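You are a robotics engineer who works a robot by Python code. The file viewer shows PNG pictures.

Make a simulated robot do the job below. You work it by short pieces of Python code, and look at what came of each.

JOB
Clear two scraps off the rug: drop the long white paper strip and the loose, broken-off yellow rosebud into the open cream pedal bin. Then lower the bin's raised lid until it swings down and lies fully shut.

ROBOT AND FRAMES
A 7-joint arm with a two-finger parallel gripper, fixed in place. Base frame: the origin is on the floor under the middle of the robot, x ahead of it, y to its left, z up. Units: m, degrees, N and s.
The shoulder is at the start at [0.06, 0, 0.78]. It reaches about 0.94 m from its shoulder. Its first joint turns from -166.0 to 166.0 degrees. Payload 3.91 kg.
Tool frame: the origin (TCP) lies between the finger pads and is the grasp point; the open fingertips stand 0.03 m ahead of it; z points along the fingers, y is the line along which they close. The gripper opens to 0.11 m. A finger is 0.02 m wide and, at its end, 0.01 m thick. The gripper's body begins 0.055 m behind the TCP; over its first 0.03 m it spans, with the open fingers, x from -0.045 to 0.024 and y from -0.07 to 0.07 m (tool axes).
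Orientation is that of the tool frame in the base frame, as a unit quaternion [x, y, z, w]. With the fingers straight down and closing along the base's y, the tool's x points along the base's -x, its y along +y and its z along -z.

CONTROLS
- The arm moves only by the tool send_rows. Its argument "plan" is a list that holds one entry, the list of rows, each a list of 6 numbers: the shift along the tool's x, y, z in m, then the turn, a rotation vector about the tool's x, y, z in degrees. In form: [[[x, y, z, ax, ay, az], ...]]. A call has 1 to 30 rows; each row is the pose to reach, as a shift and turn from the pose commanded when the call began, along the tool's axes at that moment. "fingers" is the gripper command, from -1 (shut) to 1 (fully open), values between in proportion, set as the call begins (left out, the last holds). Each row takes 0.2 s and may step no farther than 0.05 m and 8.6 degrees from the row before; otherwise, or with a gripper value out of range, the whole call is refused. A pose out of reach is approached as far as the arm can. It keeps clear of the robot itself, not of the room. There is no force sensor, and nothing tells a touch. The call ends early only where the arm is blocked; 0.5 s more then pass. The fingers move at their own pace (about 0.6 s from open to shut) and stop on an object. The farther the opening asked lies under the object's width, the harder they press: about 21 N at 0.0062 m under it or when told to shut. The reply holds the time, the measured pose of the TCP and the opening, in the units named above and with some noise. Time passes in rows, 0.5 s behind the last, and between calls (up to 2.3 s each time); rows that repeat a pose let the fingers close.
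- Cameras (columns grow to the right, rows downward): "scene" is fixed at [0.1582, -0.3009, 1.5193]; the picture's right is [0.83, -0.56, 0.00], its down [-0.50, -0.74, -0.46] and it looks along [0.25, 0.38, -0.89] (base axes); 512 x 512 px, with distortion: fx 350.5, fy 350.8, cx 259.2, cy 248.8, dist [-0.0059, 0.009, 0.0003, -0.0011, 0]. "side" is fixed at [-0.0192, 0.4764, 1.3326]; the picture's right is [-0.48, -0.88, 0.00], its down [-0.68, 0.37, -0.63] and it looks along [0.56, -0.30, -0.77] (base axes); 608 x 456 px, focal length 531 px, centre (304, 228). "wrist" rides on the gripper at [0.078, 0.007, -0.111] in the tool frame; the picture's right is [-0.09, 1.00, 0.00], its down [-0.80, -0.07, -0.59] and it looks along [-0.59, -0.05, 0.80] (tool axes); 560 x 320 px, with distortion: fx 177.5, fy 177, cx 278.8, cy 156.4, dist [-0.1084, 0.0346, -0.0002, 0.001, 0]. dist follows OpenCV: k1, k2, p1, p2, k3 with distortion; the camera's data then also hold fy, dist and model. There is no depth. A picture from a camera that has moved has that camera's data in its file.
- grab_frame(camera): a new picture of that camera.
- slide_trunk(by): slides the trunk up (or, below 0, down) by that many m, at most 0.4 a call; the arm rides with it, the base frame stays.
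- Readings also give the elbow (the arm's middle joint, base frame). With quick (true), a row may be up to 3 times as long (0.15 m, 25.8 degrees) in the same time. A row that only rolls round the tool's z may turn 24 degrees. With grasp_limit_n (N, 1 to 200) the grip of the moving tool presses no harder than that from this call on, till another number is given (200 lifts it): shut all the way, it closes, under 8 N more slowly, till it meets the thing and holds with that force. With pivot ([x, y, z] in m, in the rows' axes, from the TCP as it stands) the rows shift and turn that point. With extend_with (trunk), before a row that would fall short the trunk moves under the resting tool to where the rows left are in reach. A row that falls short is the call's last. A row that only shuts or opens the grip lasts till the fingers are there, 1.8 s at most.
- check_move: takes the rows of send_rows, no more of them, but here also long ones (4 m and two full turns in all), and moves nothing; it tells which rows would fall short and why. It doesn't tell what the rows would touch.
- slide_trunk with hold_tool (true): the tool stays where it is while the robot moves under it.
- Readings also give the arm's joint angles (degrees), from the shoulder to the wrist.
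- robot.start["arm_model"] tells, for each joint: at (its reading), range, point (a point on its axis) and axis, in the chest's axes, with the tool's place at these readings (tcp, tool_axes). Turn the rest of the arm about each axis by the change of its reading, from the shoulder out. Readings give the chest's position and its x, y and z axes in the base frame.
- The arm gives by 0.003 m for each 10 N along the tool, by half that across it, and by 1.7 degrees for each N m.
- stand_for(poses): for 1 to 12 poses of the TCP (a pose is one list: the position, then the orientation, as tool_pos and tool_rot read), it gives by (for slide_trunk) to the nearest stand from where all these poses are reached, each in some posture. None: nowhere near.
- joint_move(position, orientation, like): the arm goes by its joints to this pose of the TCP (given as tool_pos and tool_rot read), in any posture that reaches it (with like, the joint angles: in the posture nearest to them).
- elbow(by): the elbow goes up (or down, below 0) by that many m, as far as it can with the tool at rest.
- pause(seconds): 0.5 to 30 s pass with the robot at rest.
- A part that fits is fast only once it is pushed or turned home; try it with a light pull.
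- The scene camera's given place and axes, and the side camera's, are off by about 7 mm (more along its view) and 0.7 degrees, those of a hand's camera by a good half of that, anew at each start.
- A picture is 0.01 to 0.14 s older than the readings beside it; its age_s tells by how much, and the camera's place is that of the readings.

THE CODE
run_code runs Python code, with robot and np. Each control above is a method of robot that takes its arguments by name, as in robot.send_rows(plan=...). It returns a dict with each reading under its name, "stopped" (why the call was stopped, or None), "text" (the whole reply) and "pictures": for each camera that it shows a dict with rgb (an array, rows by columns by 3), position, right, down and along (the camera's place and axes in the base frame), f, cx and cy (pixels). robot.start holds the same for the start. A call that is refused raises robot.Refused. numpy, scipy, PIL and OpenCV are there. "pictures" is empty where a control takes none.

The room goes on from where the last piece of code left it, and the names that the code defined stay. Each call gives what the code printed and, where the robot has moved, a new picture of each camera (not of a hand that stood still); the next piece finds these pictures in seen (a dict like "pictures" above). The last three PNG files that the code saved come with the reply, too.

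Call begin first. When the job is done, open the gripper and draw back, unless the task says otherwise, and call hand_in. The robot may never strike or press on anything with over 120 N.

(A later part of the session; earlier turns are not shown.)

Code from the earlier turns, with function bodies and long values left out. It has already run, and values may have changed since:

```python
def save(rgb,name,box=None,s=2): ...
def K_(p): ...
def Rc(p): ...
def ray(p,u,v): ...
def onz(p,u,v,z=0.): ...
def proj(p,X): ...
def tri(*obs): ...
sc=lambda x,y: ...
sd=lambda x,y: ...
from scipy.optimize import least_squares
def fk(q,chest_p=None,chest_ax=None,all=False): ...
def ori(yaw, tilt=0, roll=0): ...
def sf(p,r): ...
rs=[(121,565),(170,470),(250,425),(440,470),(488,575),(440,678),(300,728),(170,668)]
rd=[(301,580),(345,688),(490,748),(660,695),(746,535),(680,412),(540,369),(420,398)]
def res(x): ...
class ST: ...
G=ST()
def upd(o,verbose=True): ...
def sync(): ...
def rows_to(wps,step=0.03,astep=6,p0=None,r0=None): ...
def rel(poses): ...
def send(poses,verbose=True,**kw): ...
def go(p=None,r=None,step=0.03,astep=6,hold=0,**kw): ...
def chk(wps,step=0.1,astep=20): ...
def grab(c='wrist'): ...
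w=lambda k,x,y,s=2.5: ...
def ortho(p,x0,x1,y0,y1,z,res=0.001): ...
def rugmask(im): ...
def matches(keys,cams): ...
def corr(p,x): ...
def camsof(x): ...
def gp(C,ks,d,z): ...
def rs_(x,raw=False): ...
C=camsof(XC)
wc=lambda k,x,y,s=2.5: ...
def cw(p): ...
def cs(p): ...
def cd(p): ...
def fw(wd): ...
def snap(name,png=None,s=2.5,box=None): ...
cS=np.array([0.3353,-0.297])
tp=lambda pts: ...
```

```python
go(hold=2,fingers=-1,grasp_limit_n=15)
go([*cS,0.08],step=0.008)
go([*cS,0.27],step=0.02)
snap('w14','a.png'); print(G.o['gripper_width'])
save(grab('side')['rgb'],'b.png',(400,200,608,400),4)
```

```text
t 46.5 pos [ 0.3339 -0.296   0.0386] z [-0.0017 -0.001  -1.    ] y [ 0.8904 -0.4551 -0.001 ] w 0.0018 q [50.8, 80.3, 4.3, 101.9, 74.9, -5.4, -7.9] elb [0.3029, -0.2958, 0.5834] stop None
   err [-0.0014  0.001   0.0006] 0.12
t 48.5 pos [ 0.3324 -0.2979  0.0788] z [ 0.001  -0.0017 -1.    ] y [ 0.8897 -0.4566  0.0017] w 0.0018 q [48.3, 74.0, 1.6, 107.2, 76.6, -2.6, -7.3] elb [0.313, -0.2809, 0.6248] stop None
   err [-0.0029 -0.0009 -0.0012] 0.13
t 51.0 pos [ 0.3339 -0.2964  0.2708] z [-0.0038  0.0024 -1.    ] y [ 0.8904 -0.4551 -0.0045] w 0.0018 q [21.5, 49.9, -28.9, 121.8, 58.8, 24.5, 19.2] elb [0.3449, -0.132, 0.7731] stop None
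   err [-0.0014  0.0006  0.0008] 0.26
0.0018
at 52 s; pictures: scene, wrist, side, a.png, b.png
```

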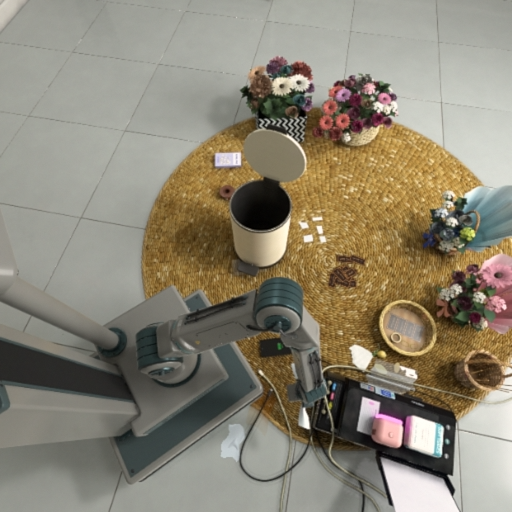

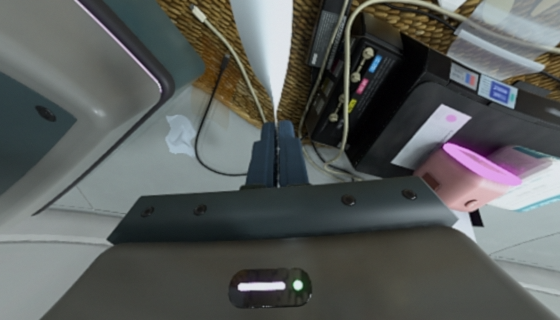

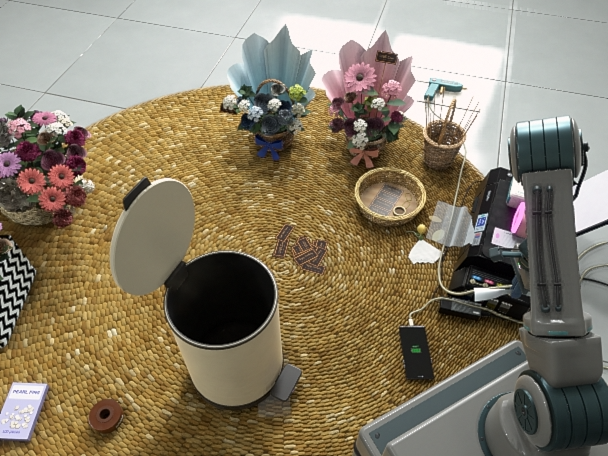

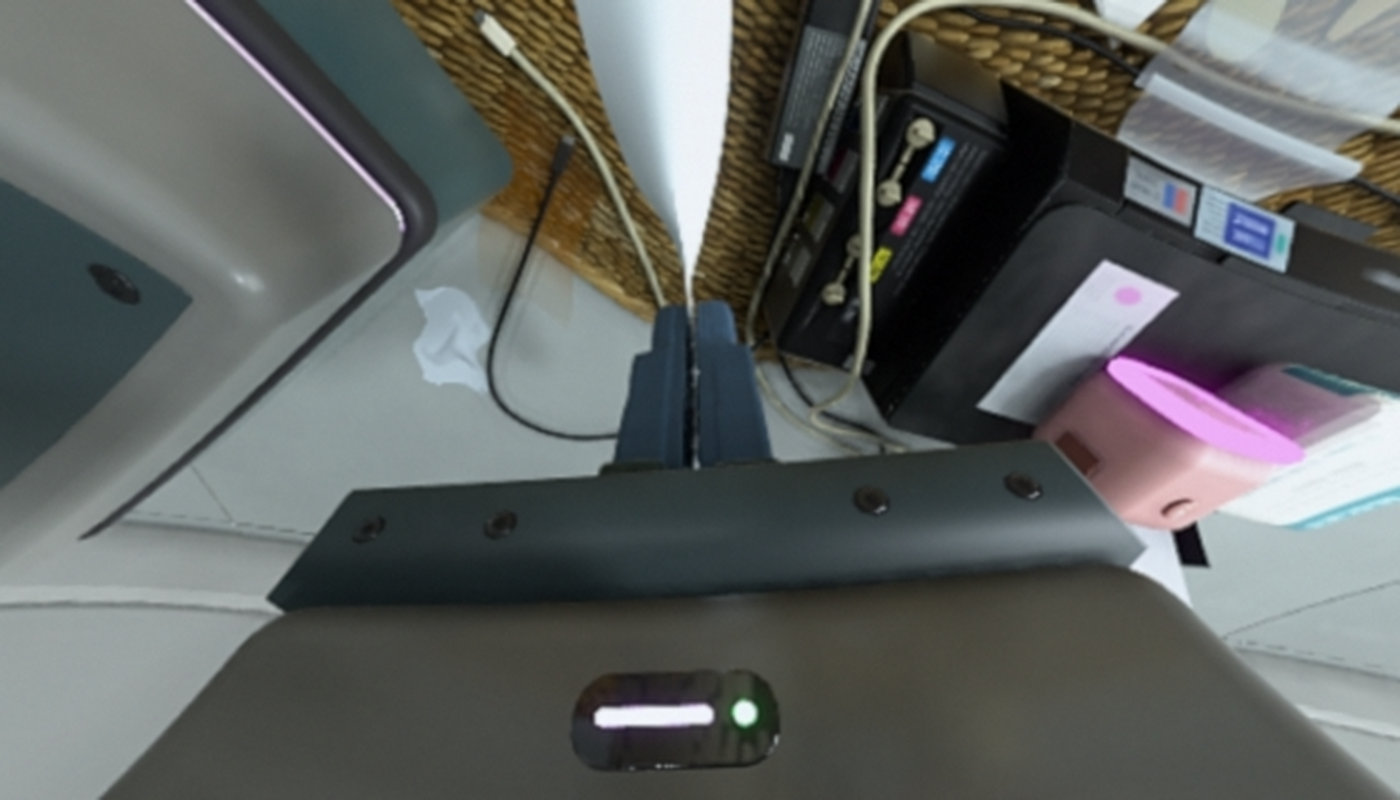

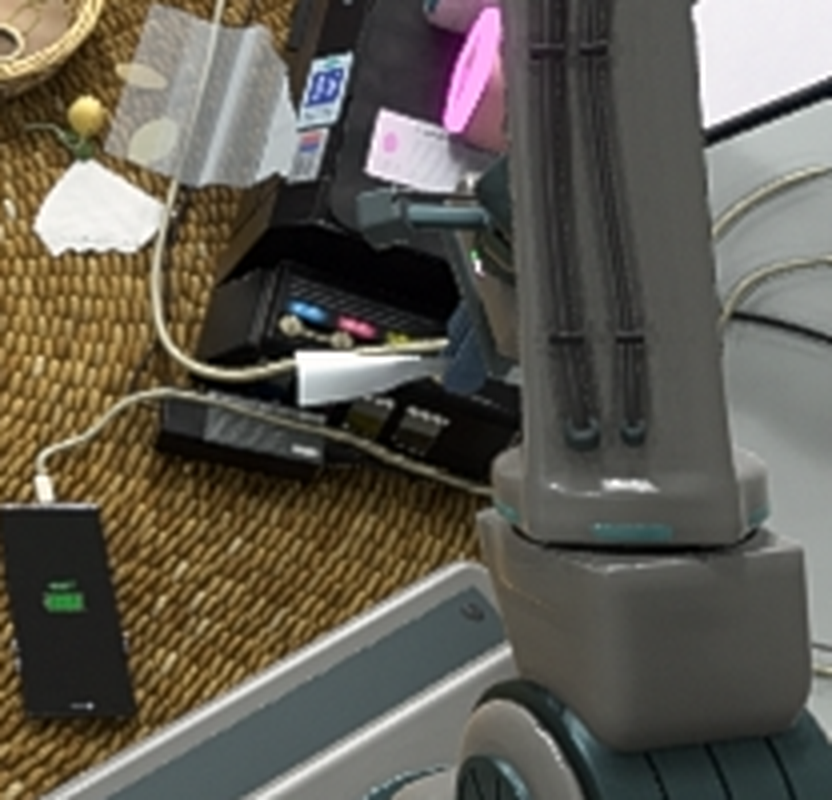

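```python
Sc,Dc=C['S'],C['D']
def res(x):
    r=[]
    for u,v in rs: r.append(np.linalg.norm(onz(Sc,210+u/6-.5,110+v/6-.5,x[2])[:2]-x[:2])-x[3])
    for u,v in rd: r.append(np.linalg.norm(onz(Dc,90+u/4-.5,160+v/4-.5,x[2])[:2]-x[:2])-x[3])
    return r
f=least_squares(res,[.6,.34,.33,.11]);print(f.x,np.round(f.fun,3))
s2=lambda u,v:(Sc,210+u/6-.5,110+v/6-.5); d2=lambda u,v:(Dc,90+u/4-.5,160+v/4-.5)
print('tab L',tri(s2(350,88),d2(133,160)),'tab R',tri(s2(457,116),d2(220,70)))
print('hinge L',tri(s2(326,403),d2(298,490)),'hinge R',tri(s2(418,430),d2(372,404)))
wps=[([0.42,-0.2,0.42],ori(-80)),([0.47,0.05,0.53],ori(0)),([0.50,0.24,0.53],ori(33,10))]
print(chk(wps+[([0.59,0.34,0.39],ori(33,28))]))
send(rows_to(wps,0.03,5)); snap('w15','a.png')
```

```text
[0.5987 0.3462 0.3592 0.1195] [ 0.     0.     0.003  0.002  0.001  0.001  0.    -0.005 -0.002 -0.
  0.001  0.002  0.002 -0.    -0.002 -0.002]
tab L (array([0.7033, 0.4571, 0.6253]), [0.0001, 0.0001]) tab R (array([0.741 , 0.4049, 0.6253]), [0.0007, 0.0007])
hinge L (array([0.6797, 0.4415, 0.373 ]), [0.0003, 0.0003]) hinge R (array([0.7159, 0.3867, 0.3743]), [0.0021, 0.0021])
every row is in reach
t 59.7 pos [0.5009 0.238  0.5286] z [ 0.1414  0.098  -0.9851] y [-0.5452  0.8383  0.0052] w 0.0018 q [-38.5, 22.1, -14.4, 104.9, 10.5, 45.4, -14.2] elb [0.1989, 0.1023, 0.892] stop None
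   err [ 0.0009 -0.002  -0.0014] 0.31
at 61 s; pictures: scene, wrist, side, a.png
```

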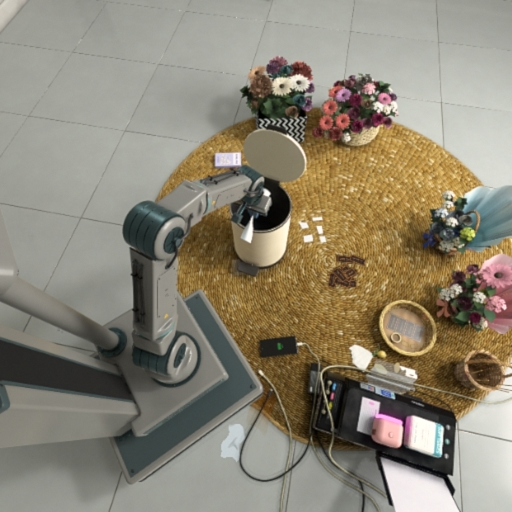

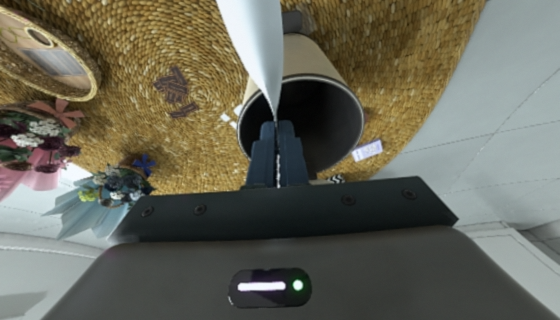

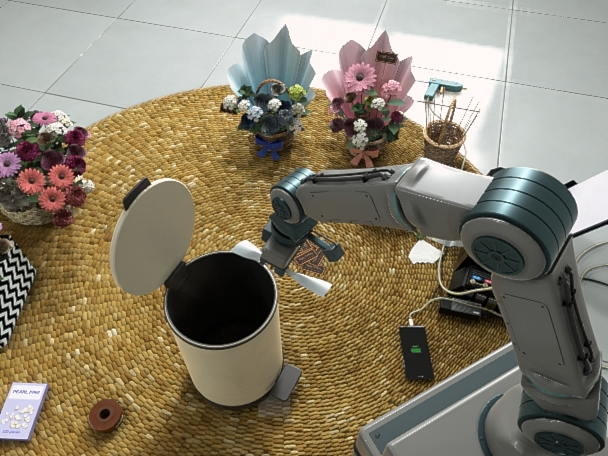

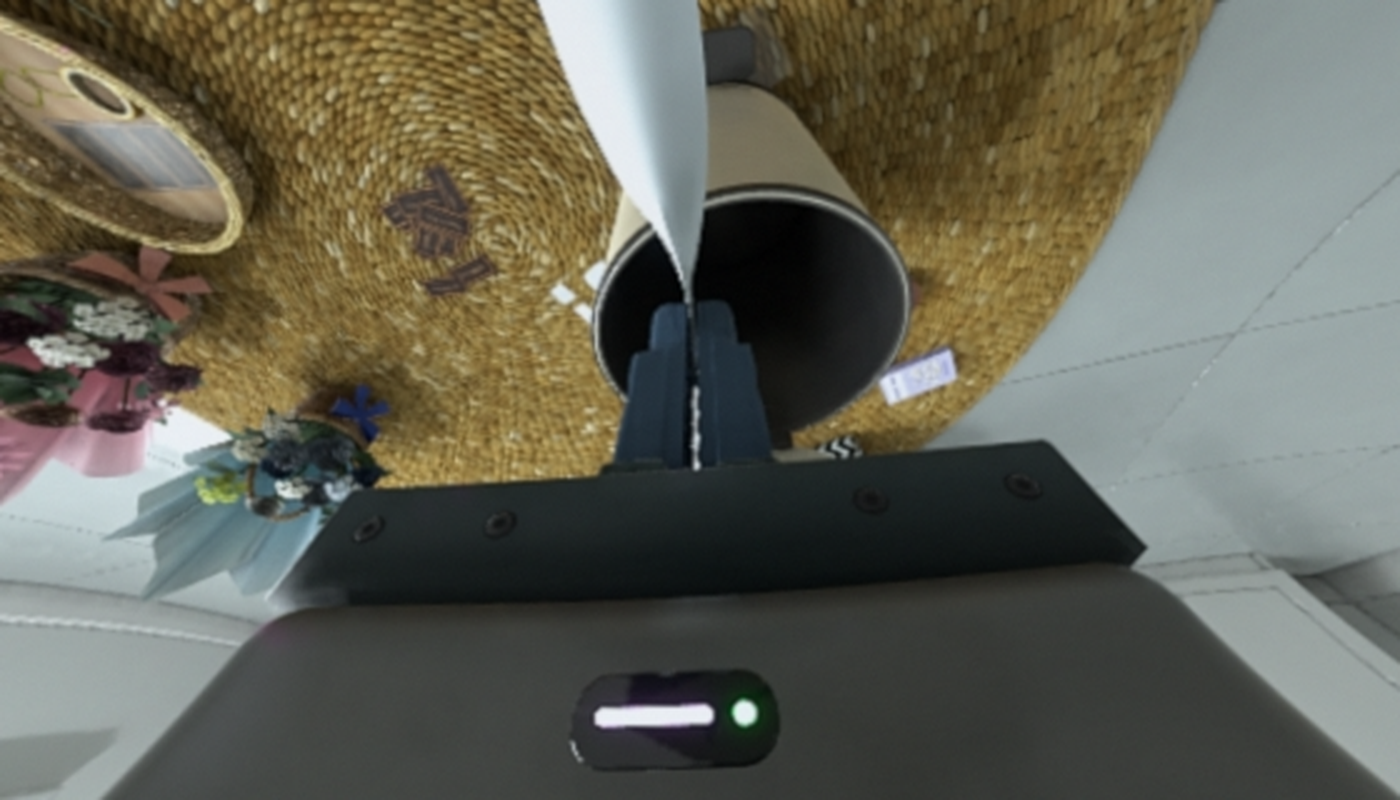

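```python
rw=[(598,325),(612,385),(630,248),(770,191),(850,212),(905,290),(885,365),(830,415)]
def res(x):
    r=[]
    for u,v in rs: r.append(np.linalg.norm(onz(Sc,210+u/6-.5,110+v/6-.5,x[2])[:2]-x[:2])-x[3])
    for u,v in rd: r.append(np.linalg.norm(onz(Dc,90+u/4-.5,160+v/4-.5,x[2])[:2]-x[:2])-x[3])
    for u,v in rw: r.append(2*(np.linalg.norm(onz(*wc('w15',u,v),x[2])[:2]-x[:2])-x[3]))
    return r
f=least_squares(res,[.6,.34,.33,.11]);print(f.x,np.round(f.fun,3)); BIN=f.x
rB=ori(34,30); zb=rB.as_matrix()[:,2]
pB=np.array([BIN[0],BIN[1],0.45])-0.022*zb
go(pB,rB,step=0.02,astep=4); snap('w16','a.png')
sdn=grab('side');scn=grab('scene')
save(sdn['rgb'],'b.png',(90,160,360,430),4);save(scn['rgb'],'c.png',(200,110,340,290),6)
```

```text
[0.5995 0.3441 0.3564 0.1206] [ 0.001  0.003  0.006  0.002 -0.002 -0.004 -0.003 -0.007 -0.001  0.
  0.    -0.    -0.001 -0.002 -0.003 -0.001 -0.002  0.005  0.002  0.003
  0.002 -0.001 -0.004 -0.001]
t 62.9 pos [0.5896 0.3382 0.4683] z [ 0.4139  0.2794 -0.8664] y [-0.5571  0.8304  0.0016] w 0.0018 q [-36.3, 36.4, -6.6, 96.2, 16.4, 19.4, -15.8] elb [0.2698, 0.1503, 0.839] stop None
   err [-0.0007  0.0002 -0.0008] 0.18
at 64 s; pictures: scene, wrist, side, a.png, b.png, c.png
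```

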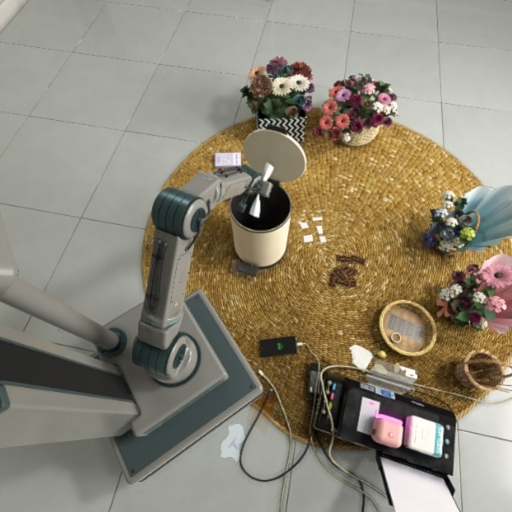

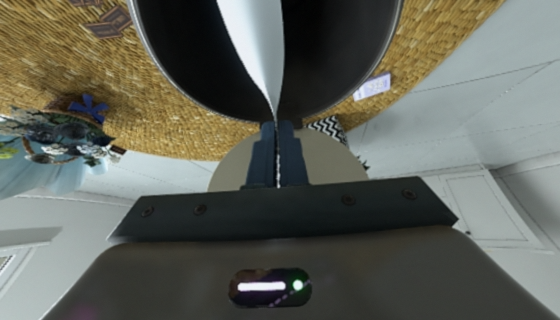

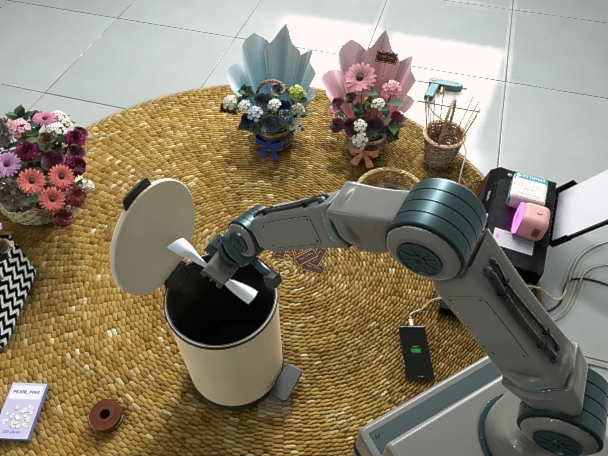

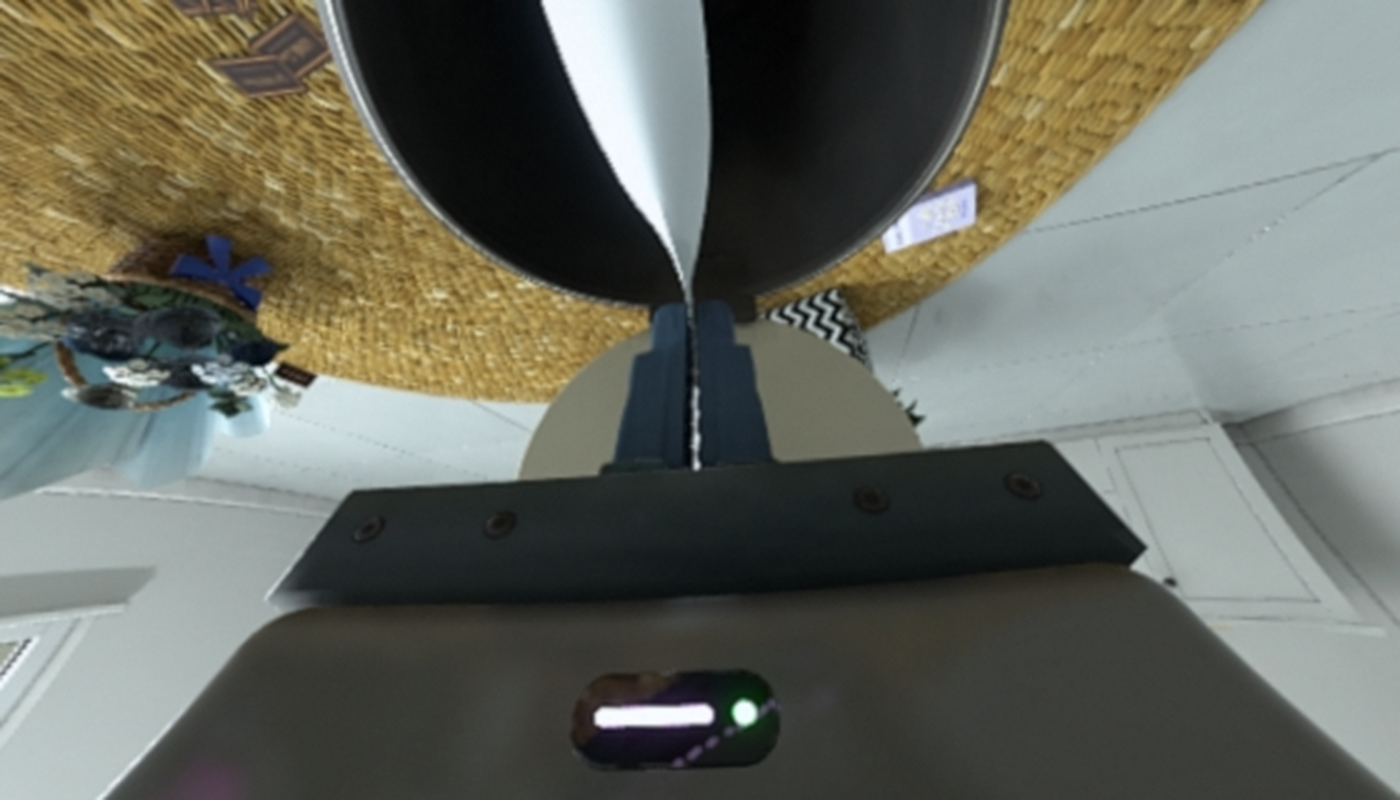

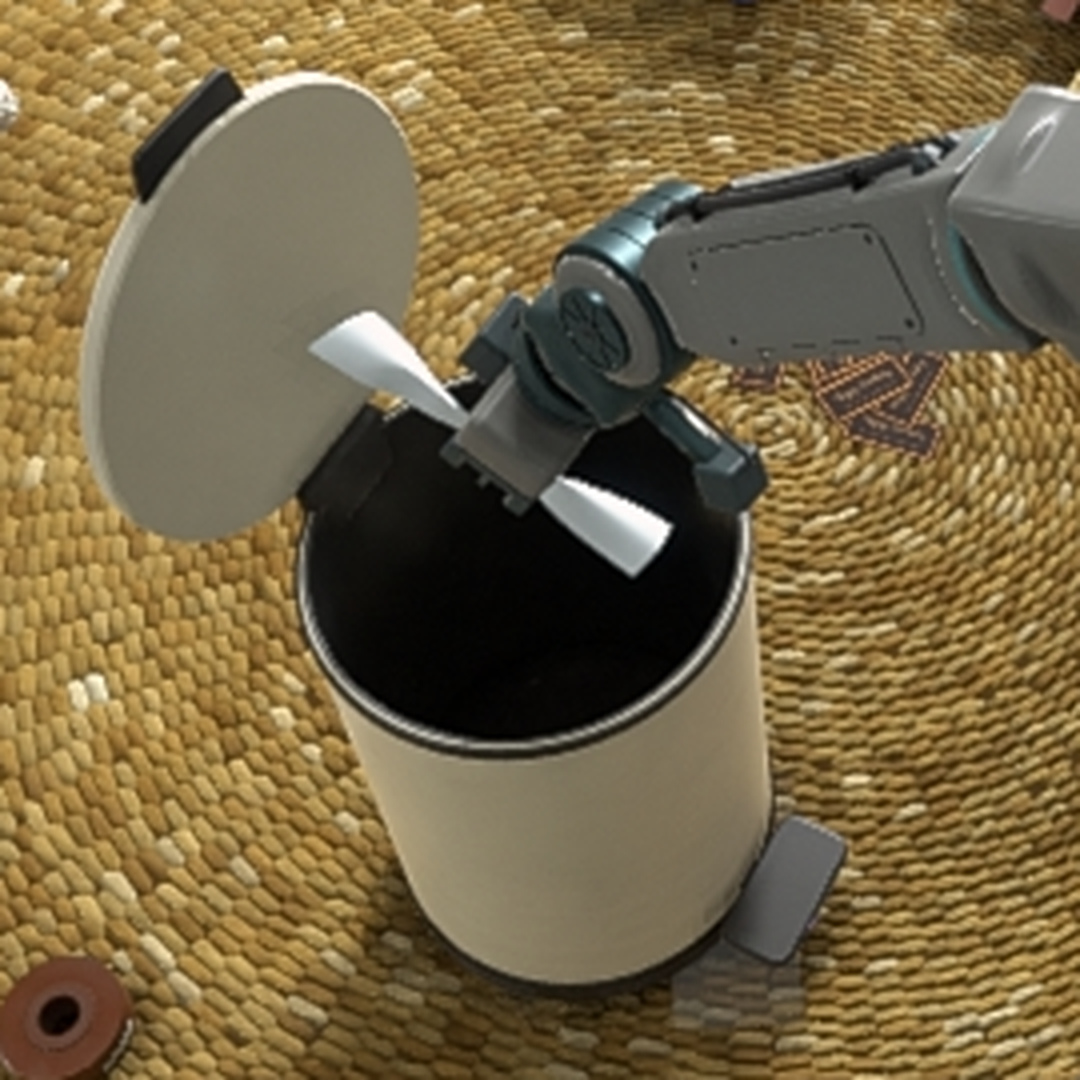

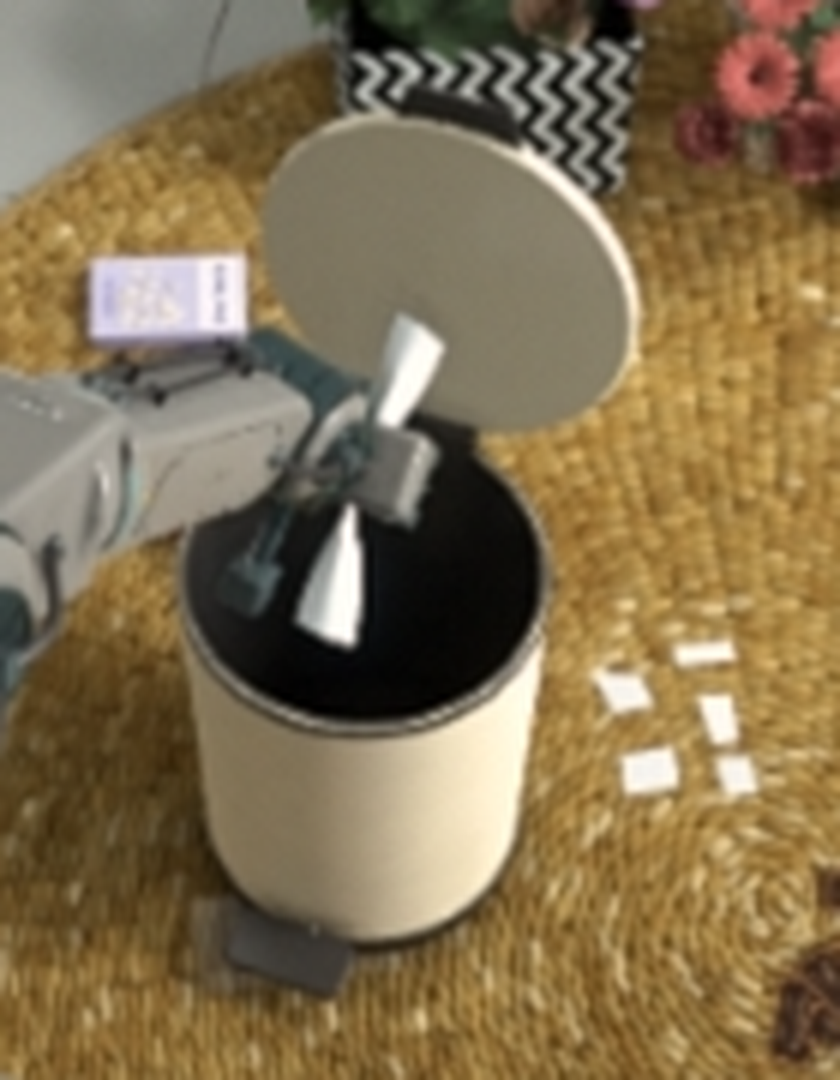

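```python
s3=lambda u,v:(Sc,200+u/6-.5,110+v/6-.5)
for a,b in [((398,313),(310,347)),((445,346),(375,313)),((298,622),(633,576)),((355,646),(672,526))]:
    X,e=tri(s3(*a),d2(*b)); print(X,e,'r',np.linalg.norm(X[:2]-BIN[:2]),'tool',G.mr.inv().apply(X-G.mp))
print('cam housing',tri(s3(250,590),d2(730,478)))
go(np.array([BIN[0],BIN[1],0.35])-0.024*zb,rB,step=0.015)
rB2=ori(34,22)
go(np.array([BIN[0],BIN[1],0.32])-0.024*rB2.as_matrix()[:,2],rB2,step=0.01,astep=3); snap('w17')
sdn=grab('side');scn=grab('scene')
save(sdn['rgb'],'b.png',(90,160,360,430),4);save(scn['rgb'],'c.png',(200,110,340,290),6)
```

```text
[0.6672 0.4126 0.4987] [0.0005, 0.0005] r 0.0963183069950436 tool [-0.1073  0.0183  0.0265]
[0.6767 0.3766 0.4954] [0.002, 0.002] r 0.0838084935216835 tool [-0.0951 -0.0169  0.0233]
[0.5249 0.3095 0.4055] [0.0003, 0.0003] r 0.08226506888104163 tool [0.0915 0.0119 0.0196]
[0.5462 0.2782 0.4   ] [0.0007, 0.0007] r 0.08478853721323402 tool [ 0.094  -0.026   0.0246]
cam housing (array([0.4737, 0.2715, 0.5342]), [0.0014, 0.0014])
t 65.3 pos [0.5897 0.3383 0.3693] z [ 0.4122  0.2778 -0.8677] y [-0.5599  0.8286 -0.0006] w 0.0018 q [-32.1, 46.0, -0.8, 97.9, 16.7, 7.6, -17.9] elb [0.3127, 0.1584, 0.7913] stop None
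   err [ 0.0002  0.0009 -0.0015] 0.2
t 66.4 pos [0.5925 0.3412 0.3408] z [ 0.3113  0.2054 -0.9278] y [-0.5554  0.8315 -0.0023] w 0.0018 q [-35.5, 50.8, -5.3, 91.1, 16.2, 17.8, -15.3] elb [0.3204, 0.1798, 0.7665] stop None
   err [ 0.0005  0.0021 -0.0015] 0.31
at 67 s; pictures: scene, wrist, side, b.png, c.png
```

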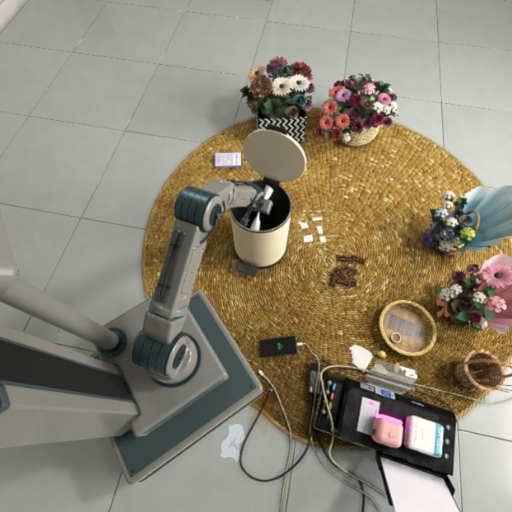

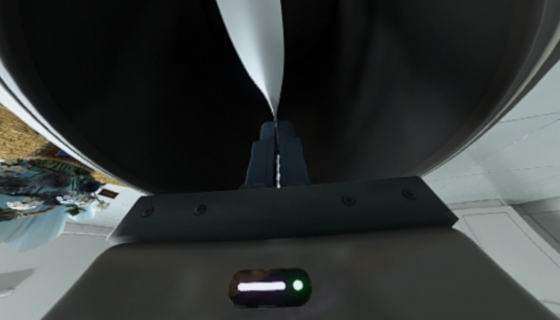

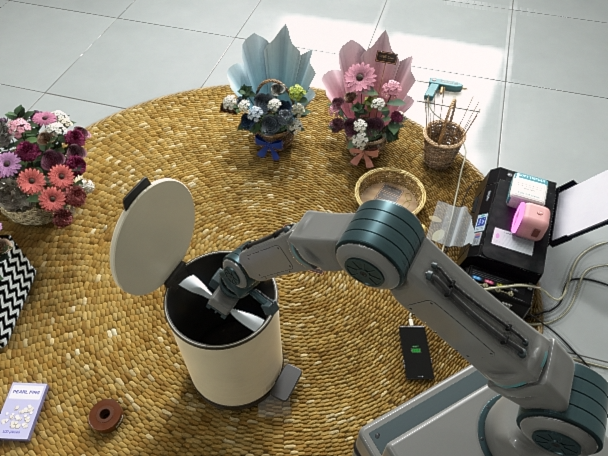

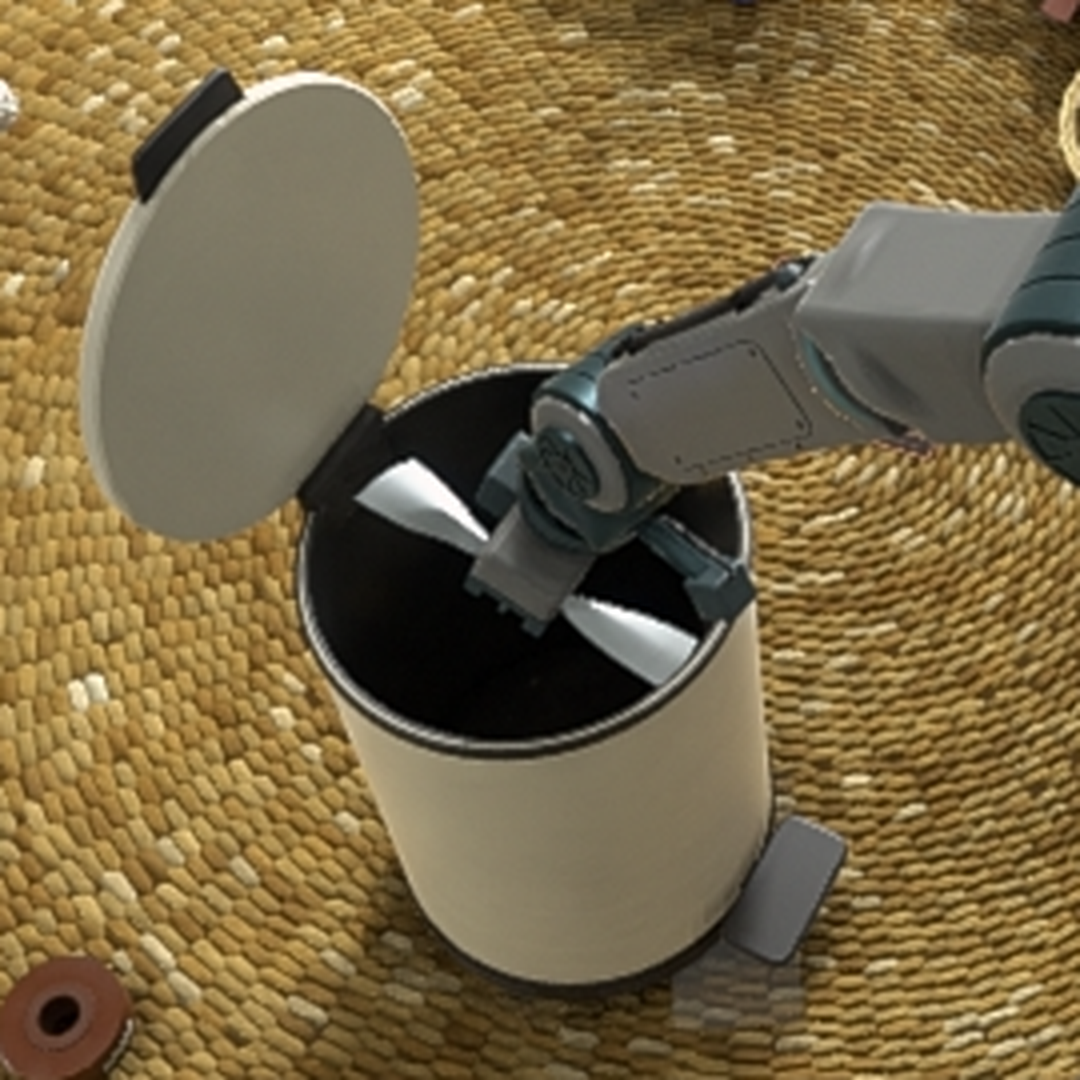

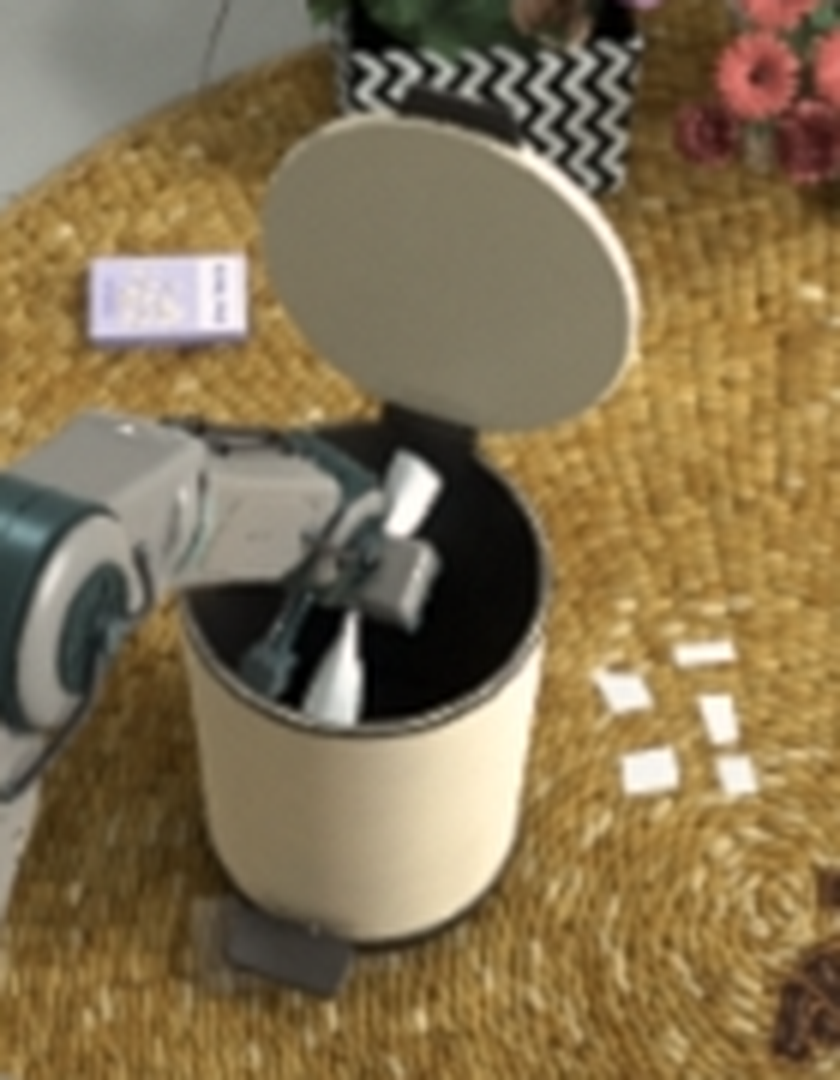

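```python
u=np.array([np.cos(np.radians(34)),np.sin(np.radians(34)),0])
go(G.p-0.006*u-[0,0,0.005],hold=1)
go(hold=7,fingers=fw(0.085))
snap('w18','a.png')
go(G.p+[0,0,0.10],step=0.02)
go([BIN[0]+0.03*u[0],BIN[1]+0.03*u[1],0.47],ori(34,0),step=0.02,astep=4); snap('w19','b.png')
```

```text
t 67.8 pos [0.5882 0.3353 0.3361] z [ 0.3056  0.2154 -0.9275] y [-0.5637  0.8259  0.0061] w 0.0018 q [-34.3, 50.7, -4.0, 92.4, 16.2, 16.8, -16.4] elb [0.3249, 0.175, 0.767] stop None
   err [ 0.0012 -0.0005 -0.0012] 0.47
t 70.7 pos [0.5879 0.3358 0.3361] z [ 0.306   0.2086 -0.9289] y [-0.5594  0.8289  0.0018] w 0.085 q [-34.7, 50.7, -4.4, 92.2, 16.2, 17.0, -16.0] elb [0.32, 0.1786, 0.7657] stop None
   err [ 0.0009  0.     -0.0012] 0.29
t 72.6 pos [0.5869 0.3347 0.4342] z [ 0.3046  0.2064 -0.9298] y [-0.5607  0.828   0.0002] w 0.085 q [-38.1, 40.9, -9.4, 91.9, 16.6, 27.7, -15.2] elb [0.2834, 0.1626, 0.8176] stop None
   err [-0.0001 -0.0011 -0.0031] 0.42
t 74.8 pos [0.6232 0.361  0.4674] z [-0.0012  0.0038 -1.    ] y [-0.5583  0.8297  0.0038] w 0.085 q [-37.5, 57.0, -12.9, 52.4, 12.2, 72.7, -7.4] elb [0.3361, 0.1993, 0.7312] stop None
   err [-0.0011  0.0001 -0.0026] 0.24
at 75 s; pictures: scene, wrist, side, a.png, b.png
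```

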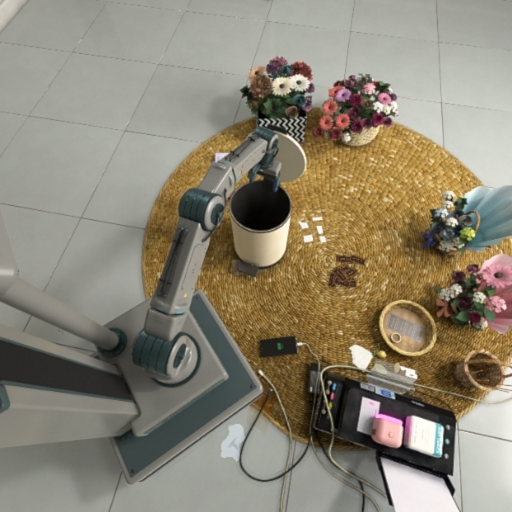

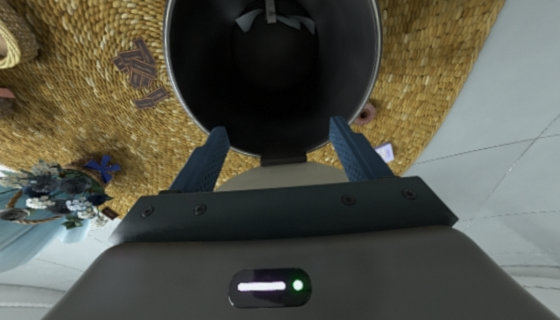

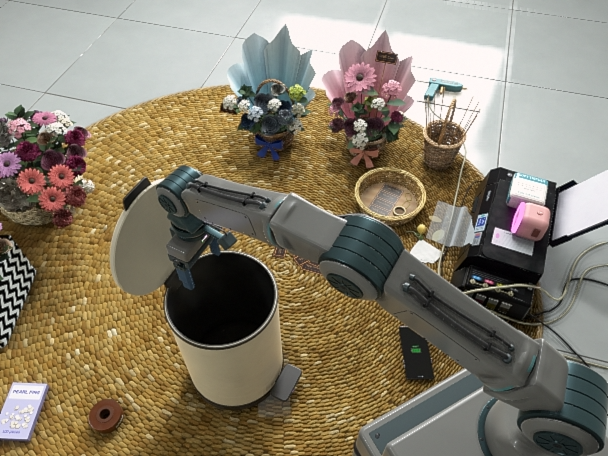

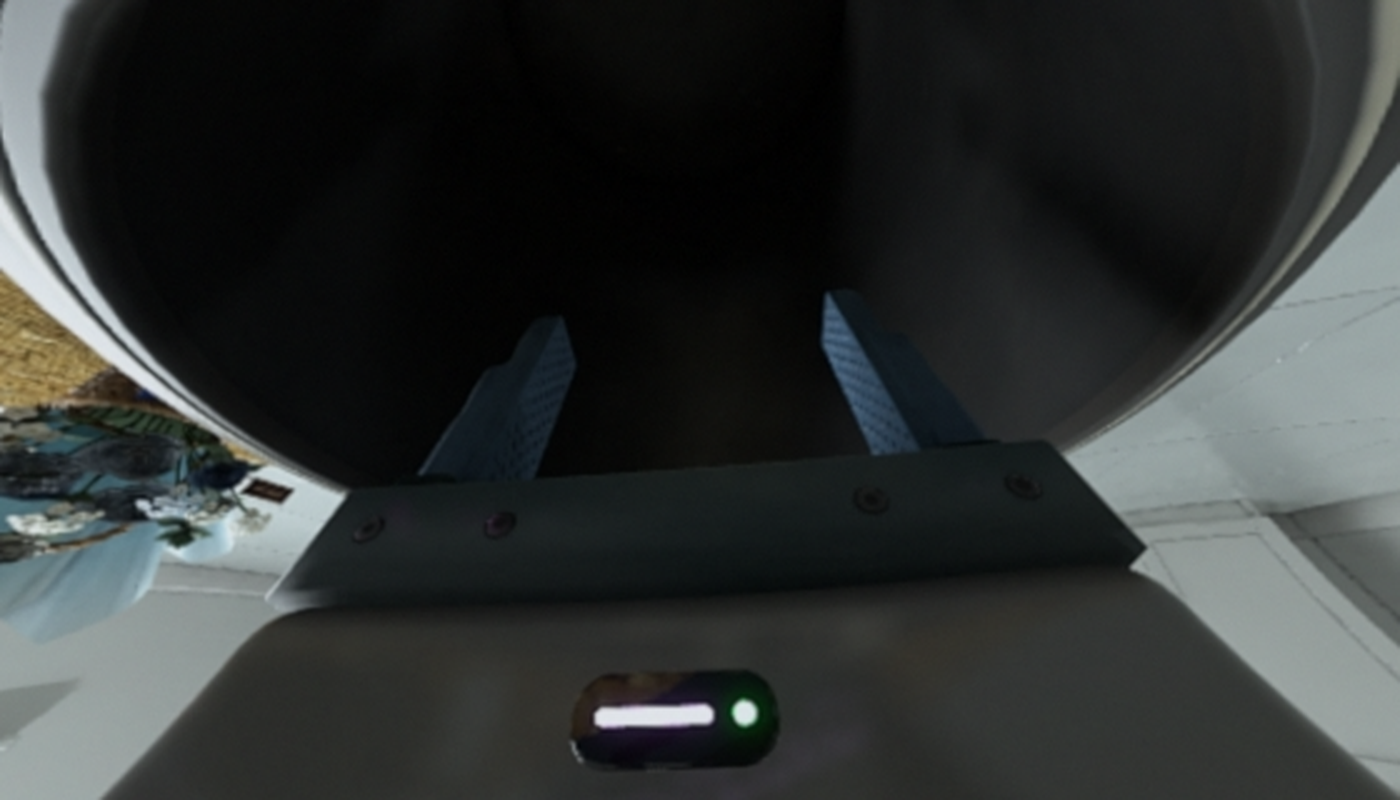

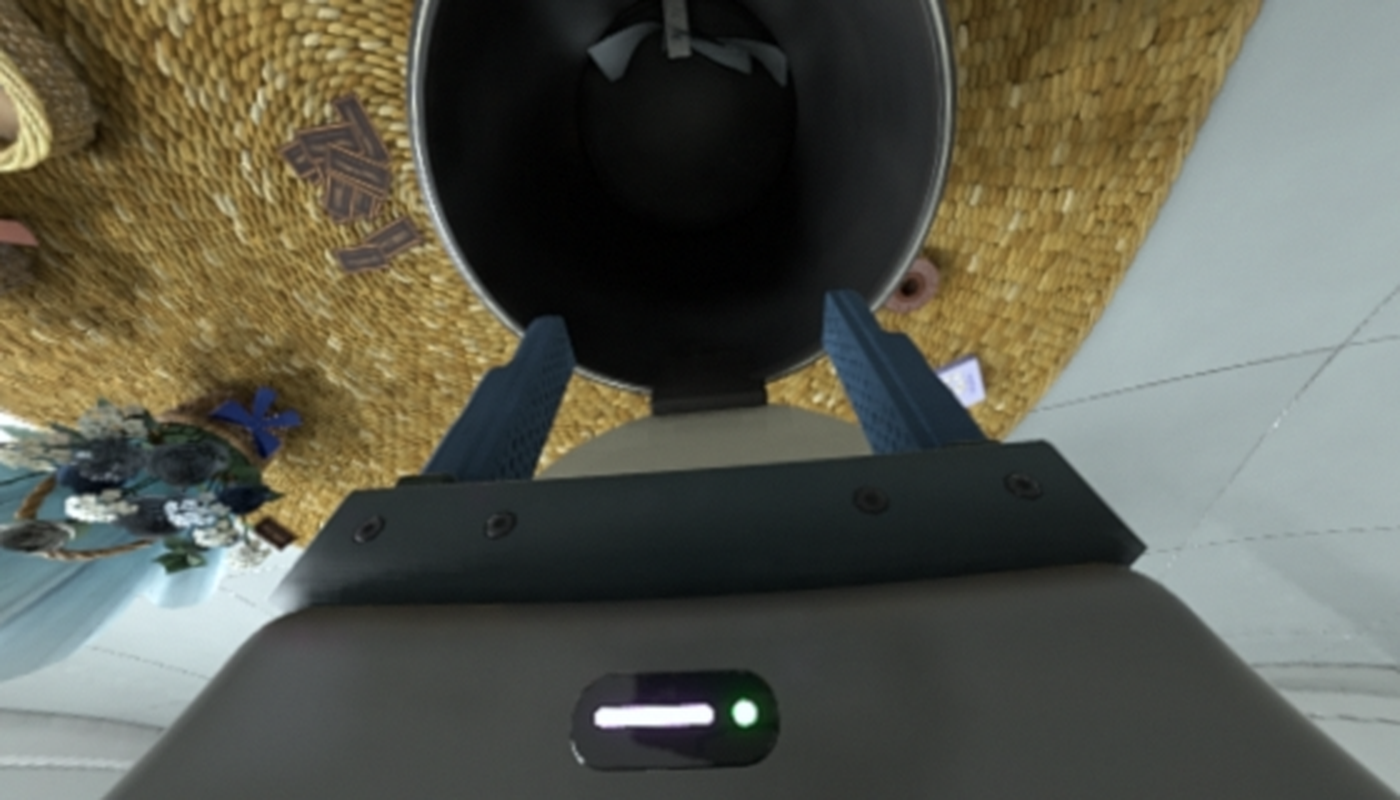

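```python
wps=[([0.50,0.24,0.53],ori(30,10)),([0.55,-0.05,0.45],ori(-10,10)),([0.68,-0.25,0.24],ori(-30,18))]
print(chk(wps+[([0.72,-0.32,0.2],ori(-30,25))]))
send(rows_to(wps,0.035,6),fingers=fw(0.11)); snap('w20','a.png')
go([0.73,-0.31,0.20],ori(-30,27),step=0.02); snap('w21','b.png')
go([0.70,-0.35,0.21],ori(-30,27),step=0.02); snap('w22','c.png')
```

```text
every row is in reach
t 81.4 pos [ 0.679  -0.2492  0.2365] z [ 0.2649 -0.1567 -0.9514] y [ 0.4994  0.8663 -0.0036] w 0.1099 q [8.4, 69.6, -21.0, 73.9, 35.0, 25.2, -13.6] elb [0.4231, -0.0677, 0.6537] stop None
   err [-0.001   0.0008 -0.0035] 0.22
t 83.4 pos [ 0.7284 -0.3084  0.1984] z [ 0.3906 -0.2201 -0.8939] y [0.4942 0.8693 0.0019] w 0.1099 q [14.7, 80.9, -19.7, 56.4, 35.4, 21.2, -14.8] elb [0.4262, -0.107, 0.579] stop None
   err [-0.0016  0.0016 -0.0016] 0.54
t 84.8 pos [ 0.6979 -0.3507  0.208 ] z [ 0.3926 -0.2208 -0.8928] y [0.4945 0.8692 0.0025] w 0.1099 q [20.6, 77.5, -15.3, 61.0, 34.5, 19.0, -21.6] elb [0.412, -0.1437, 0.6009] stop None
   err [-0.0021 -0.0007 -0.002 ] 0.45
at 85 s; pictures: scene, wrist, side, a.png, b.png, c.png
```

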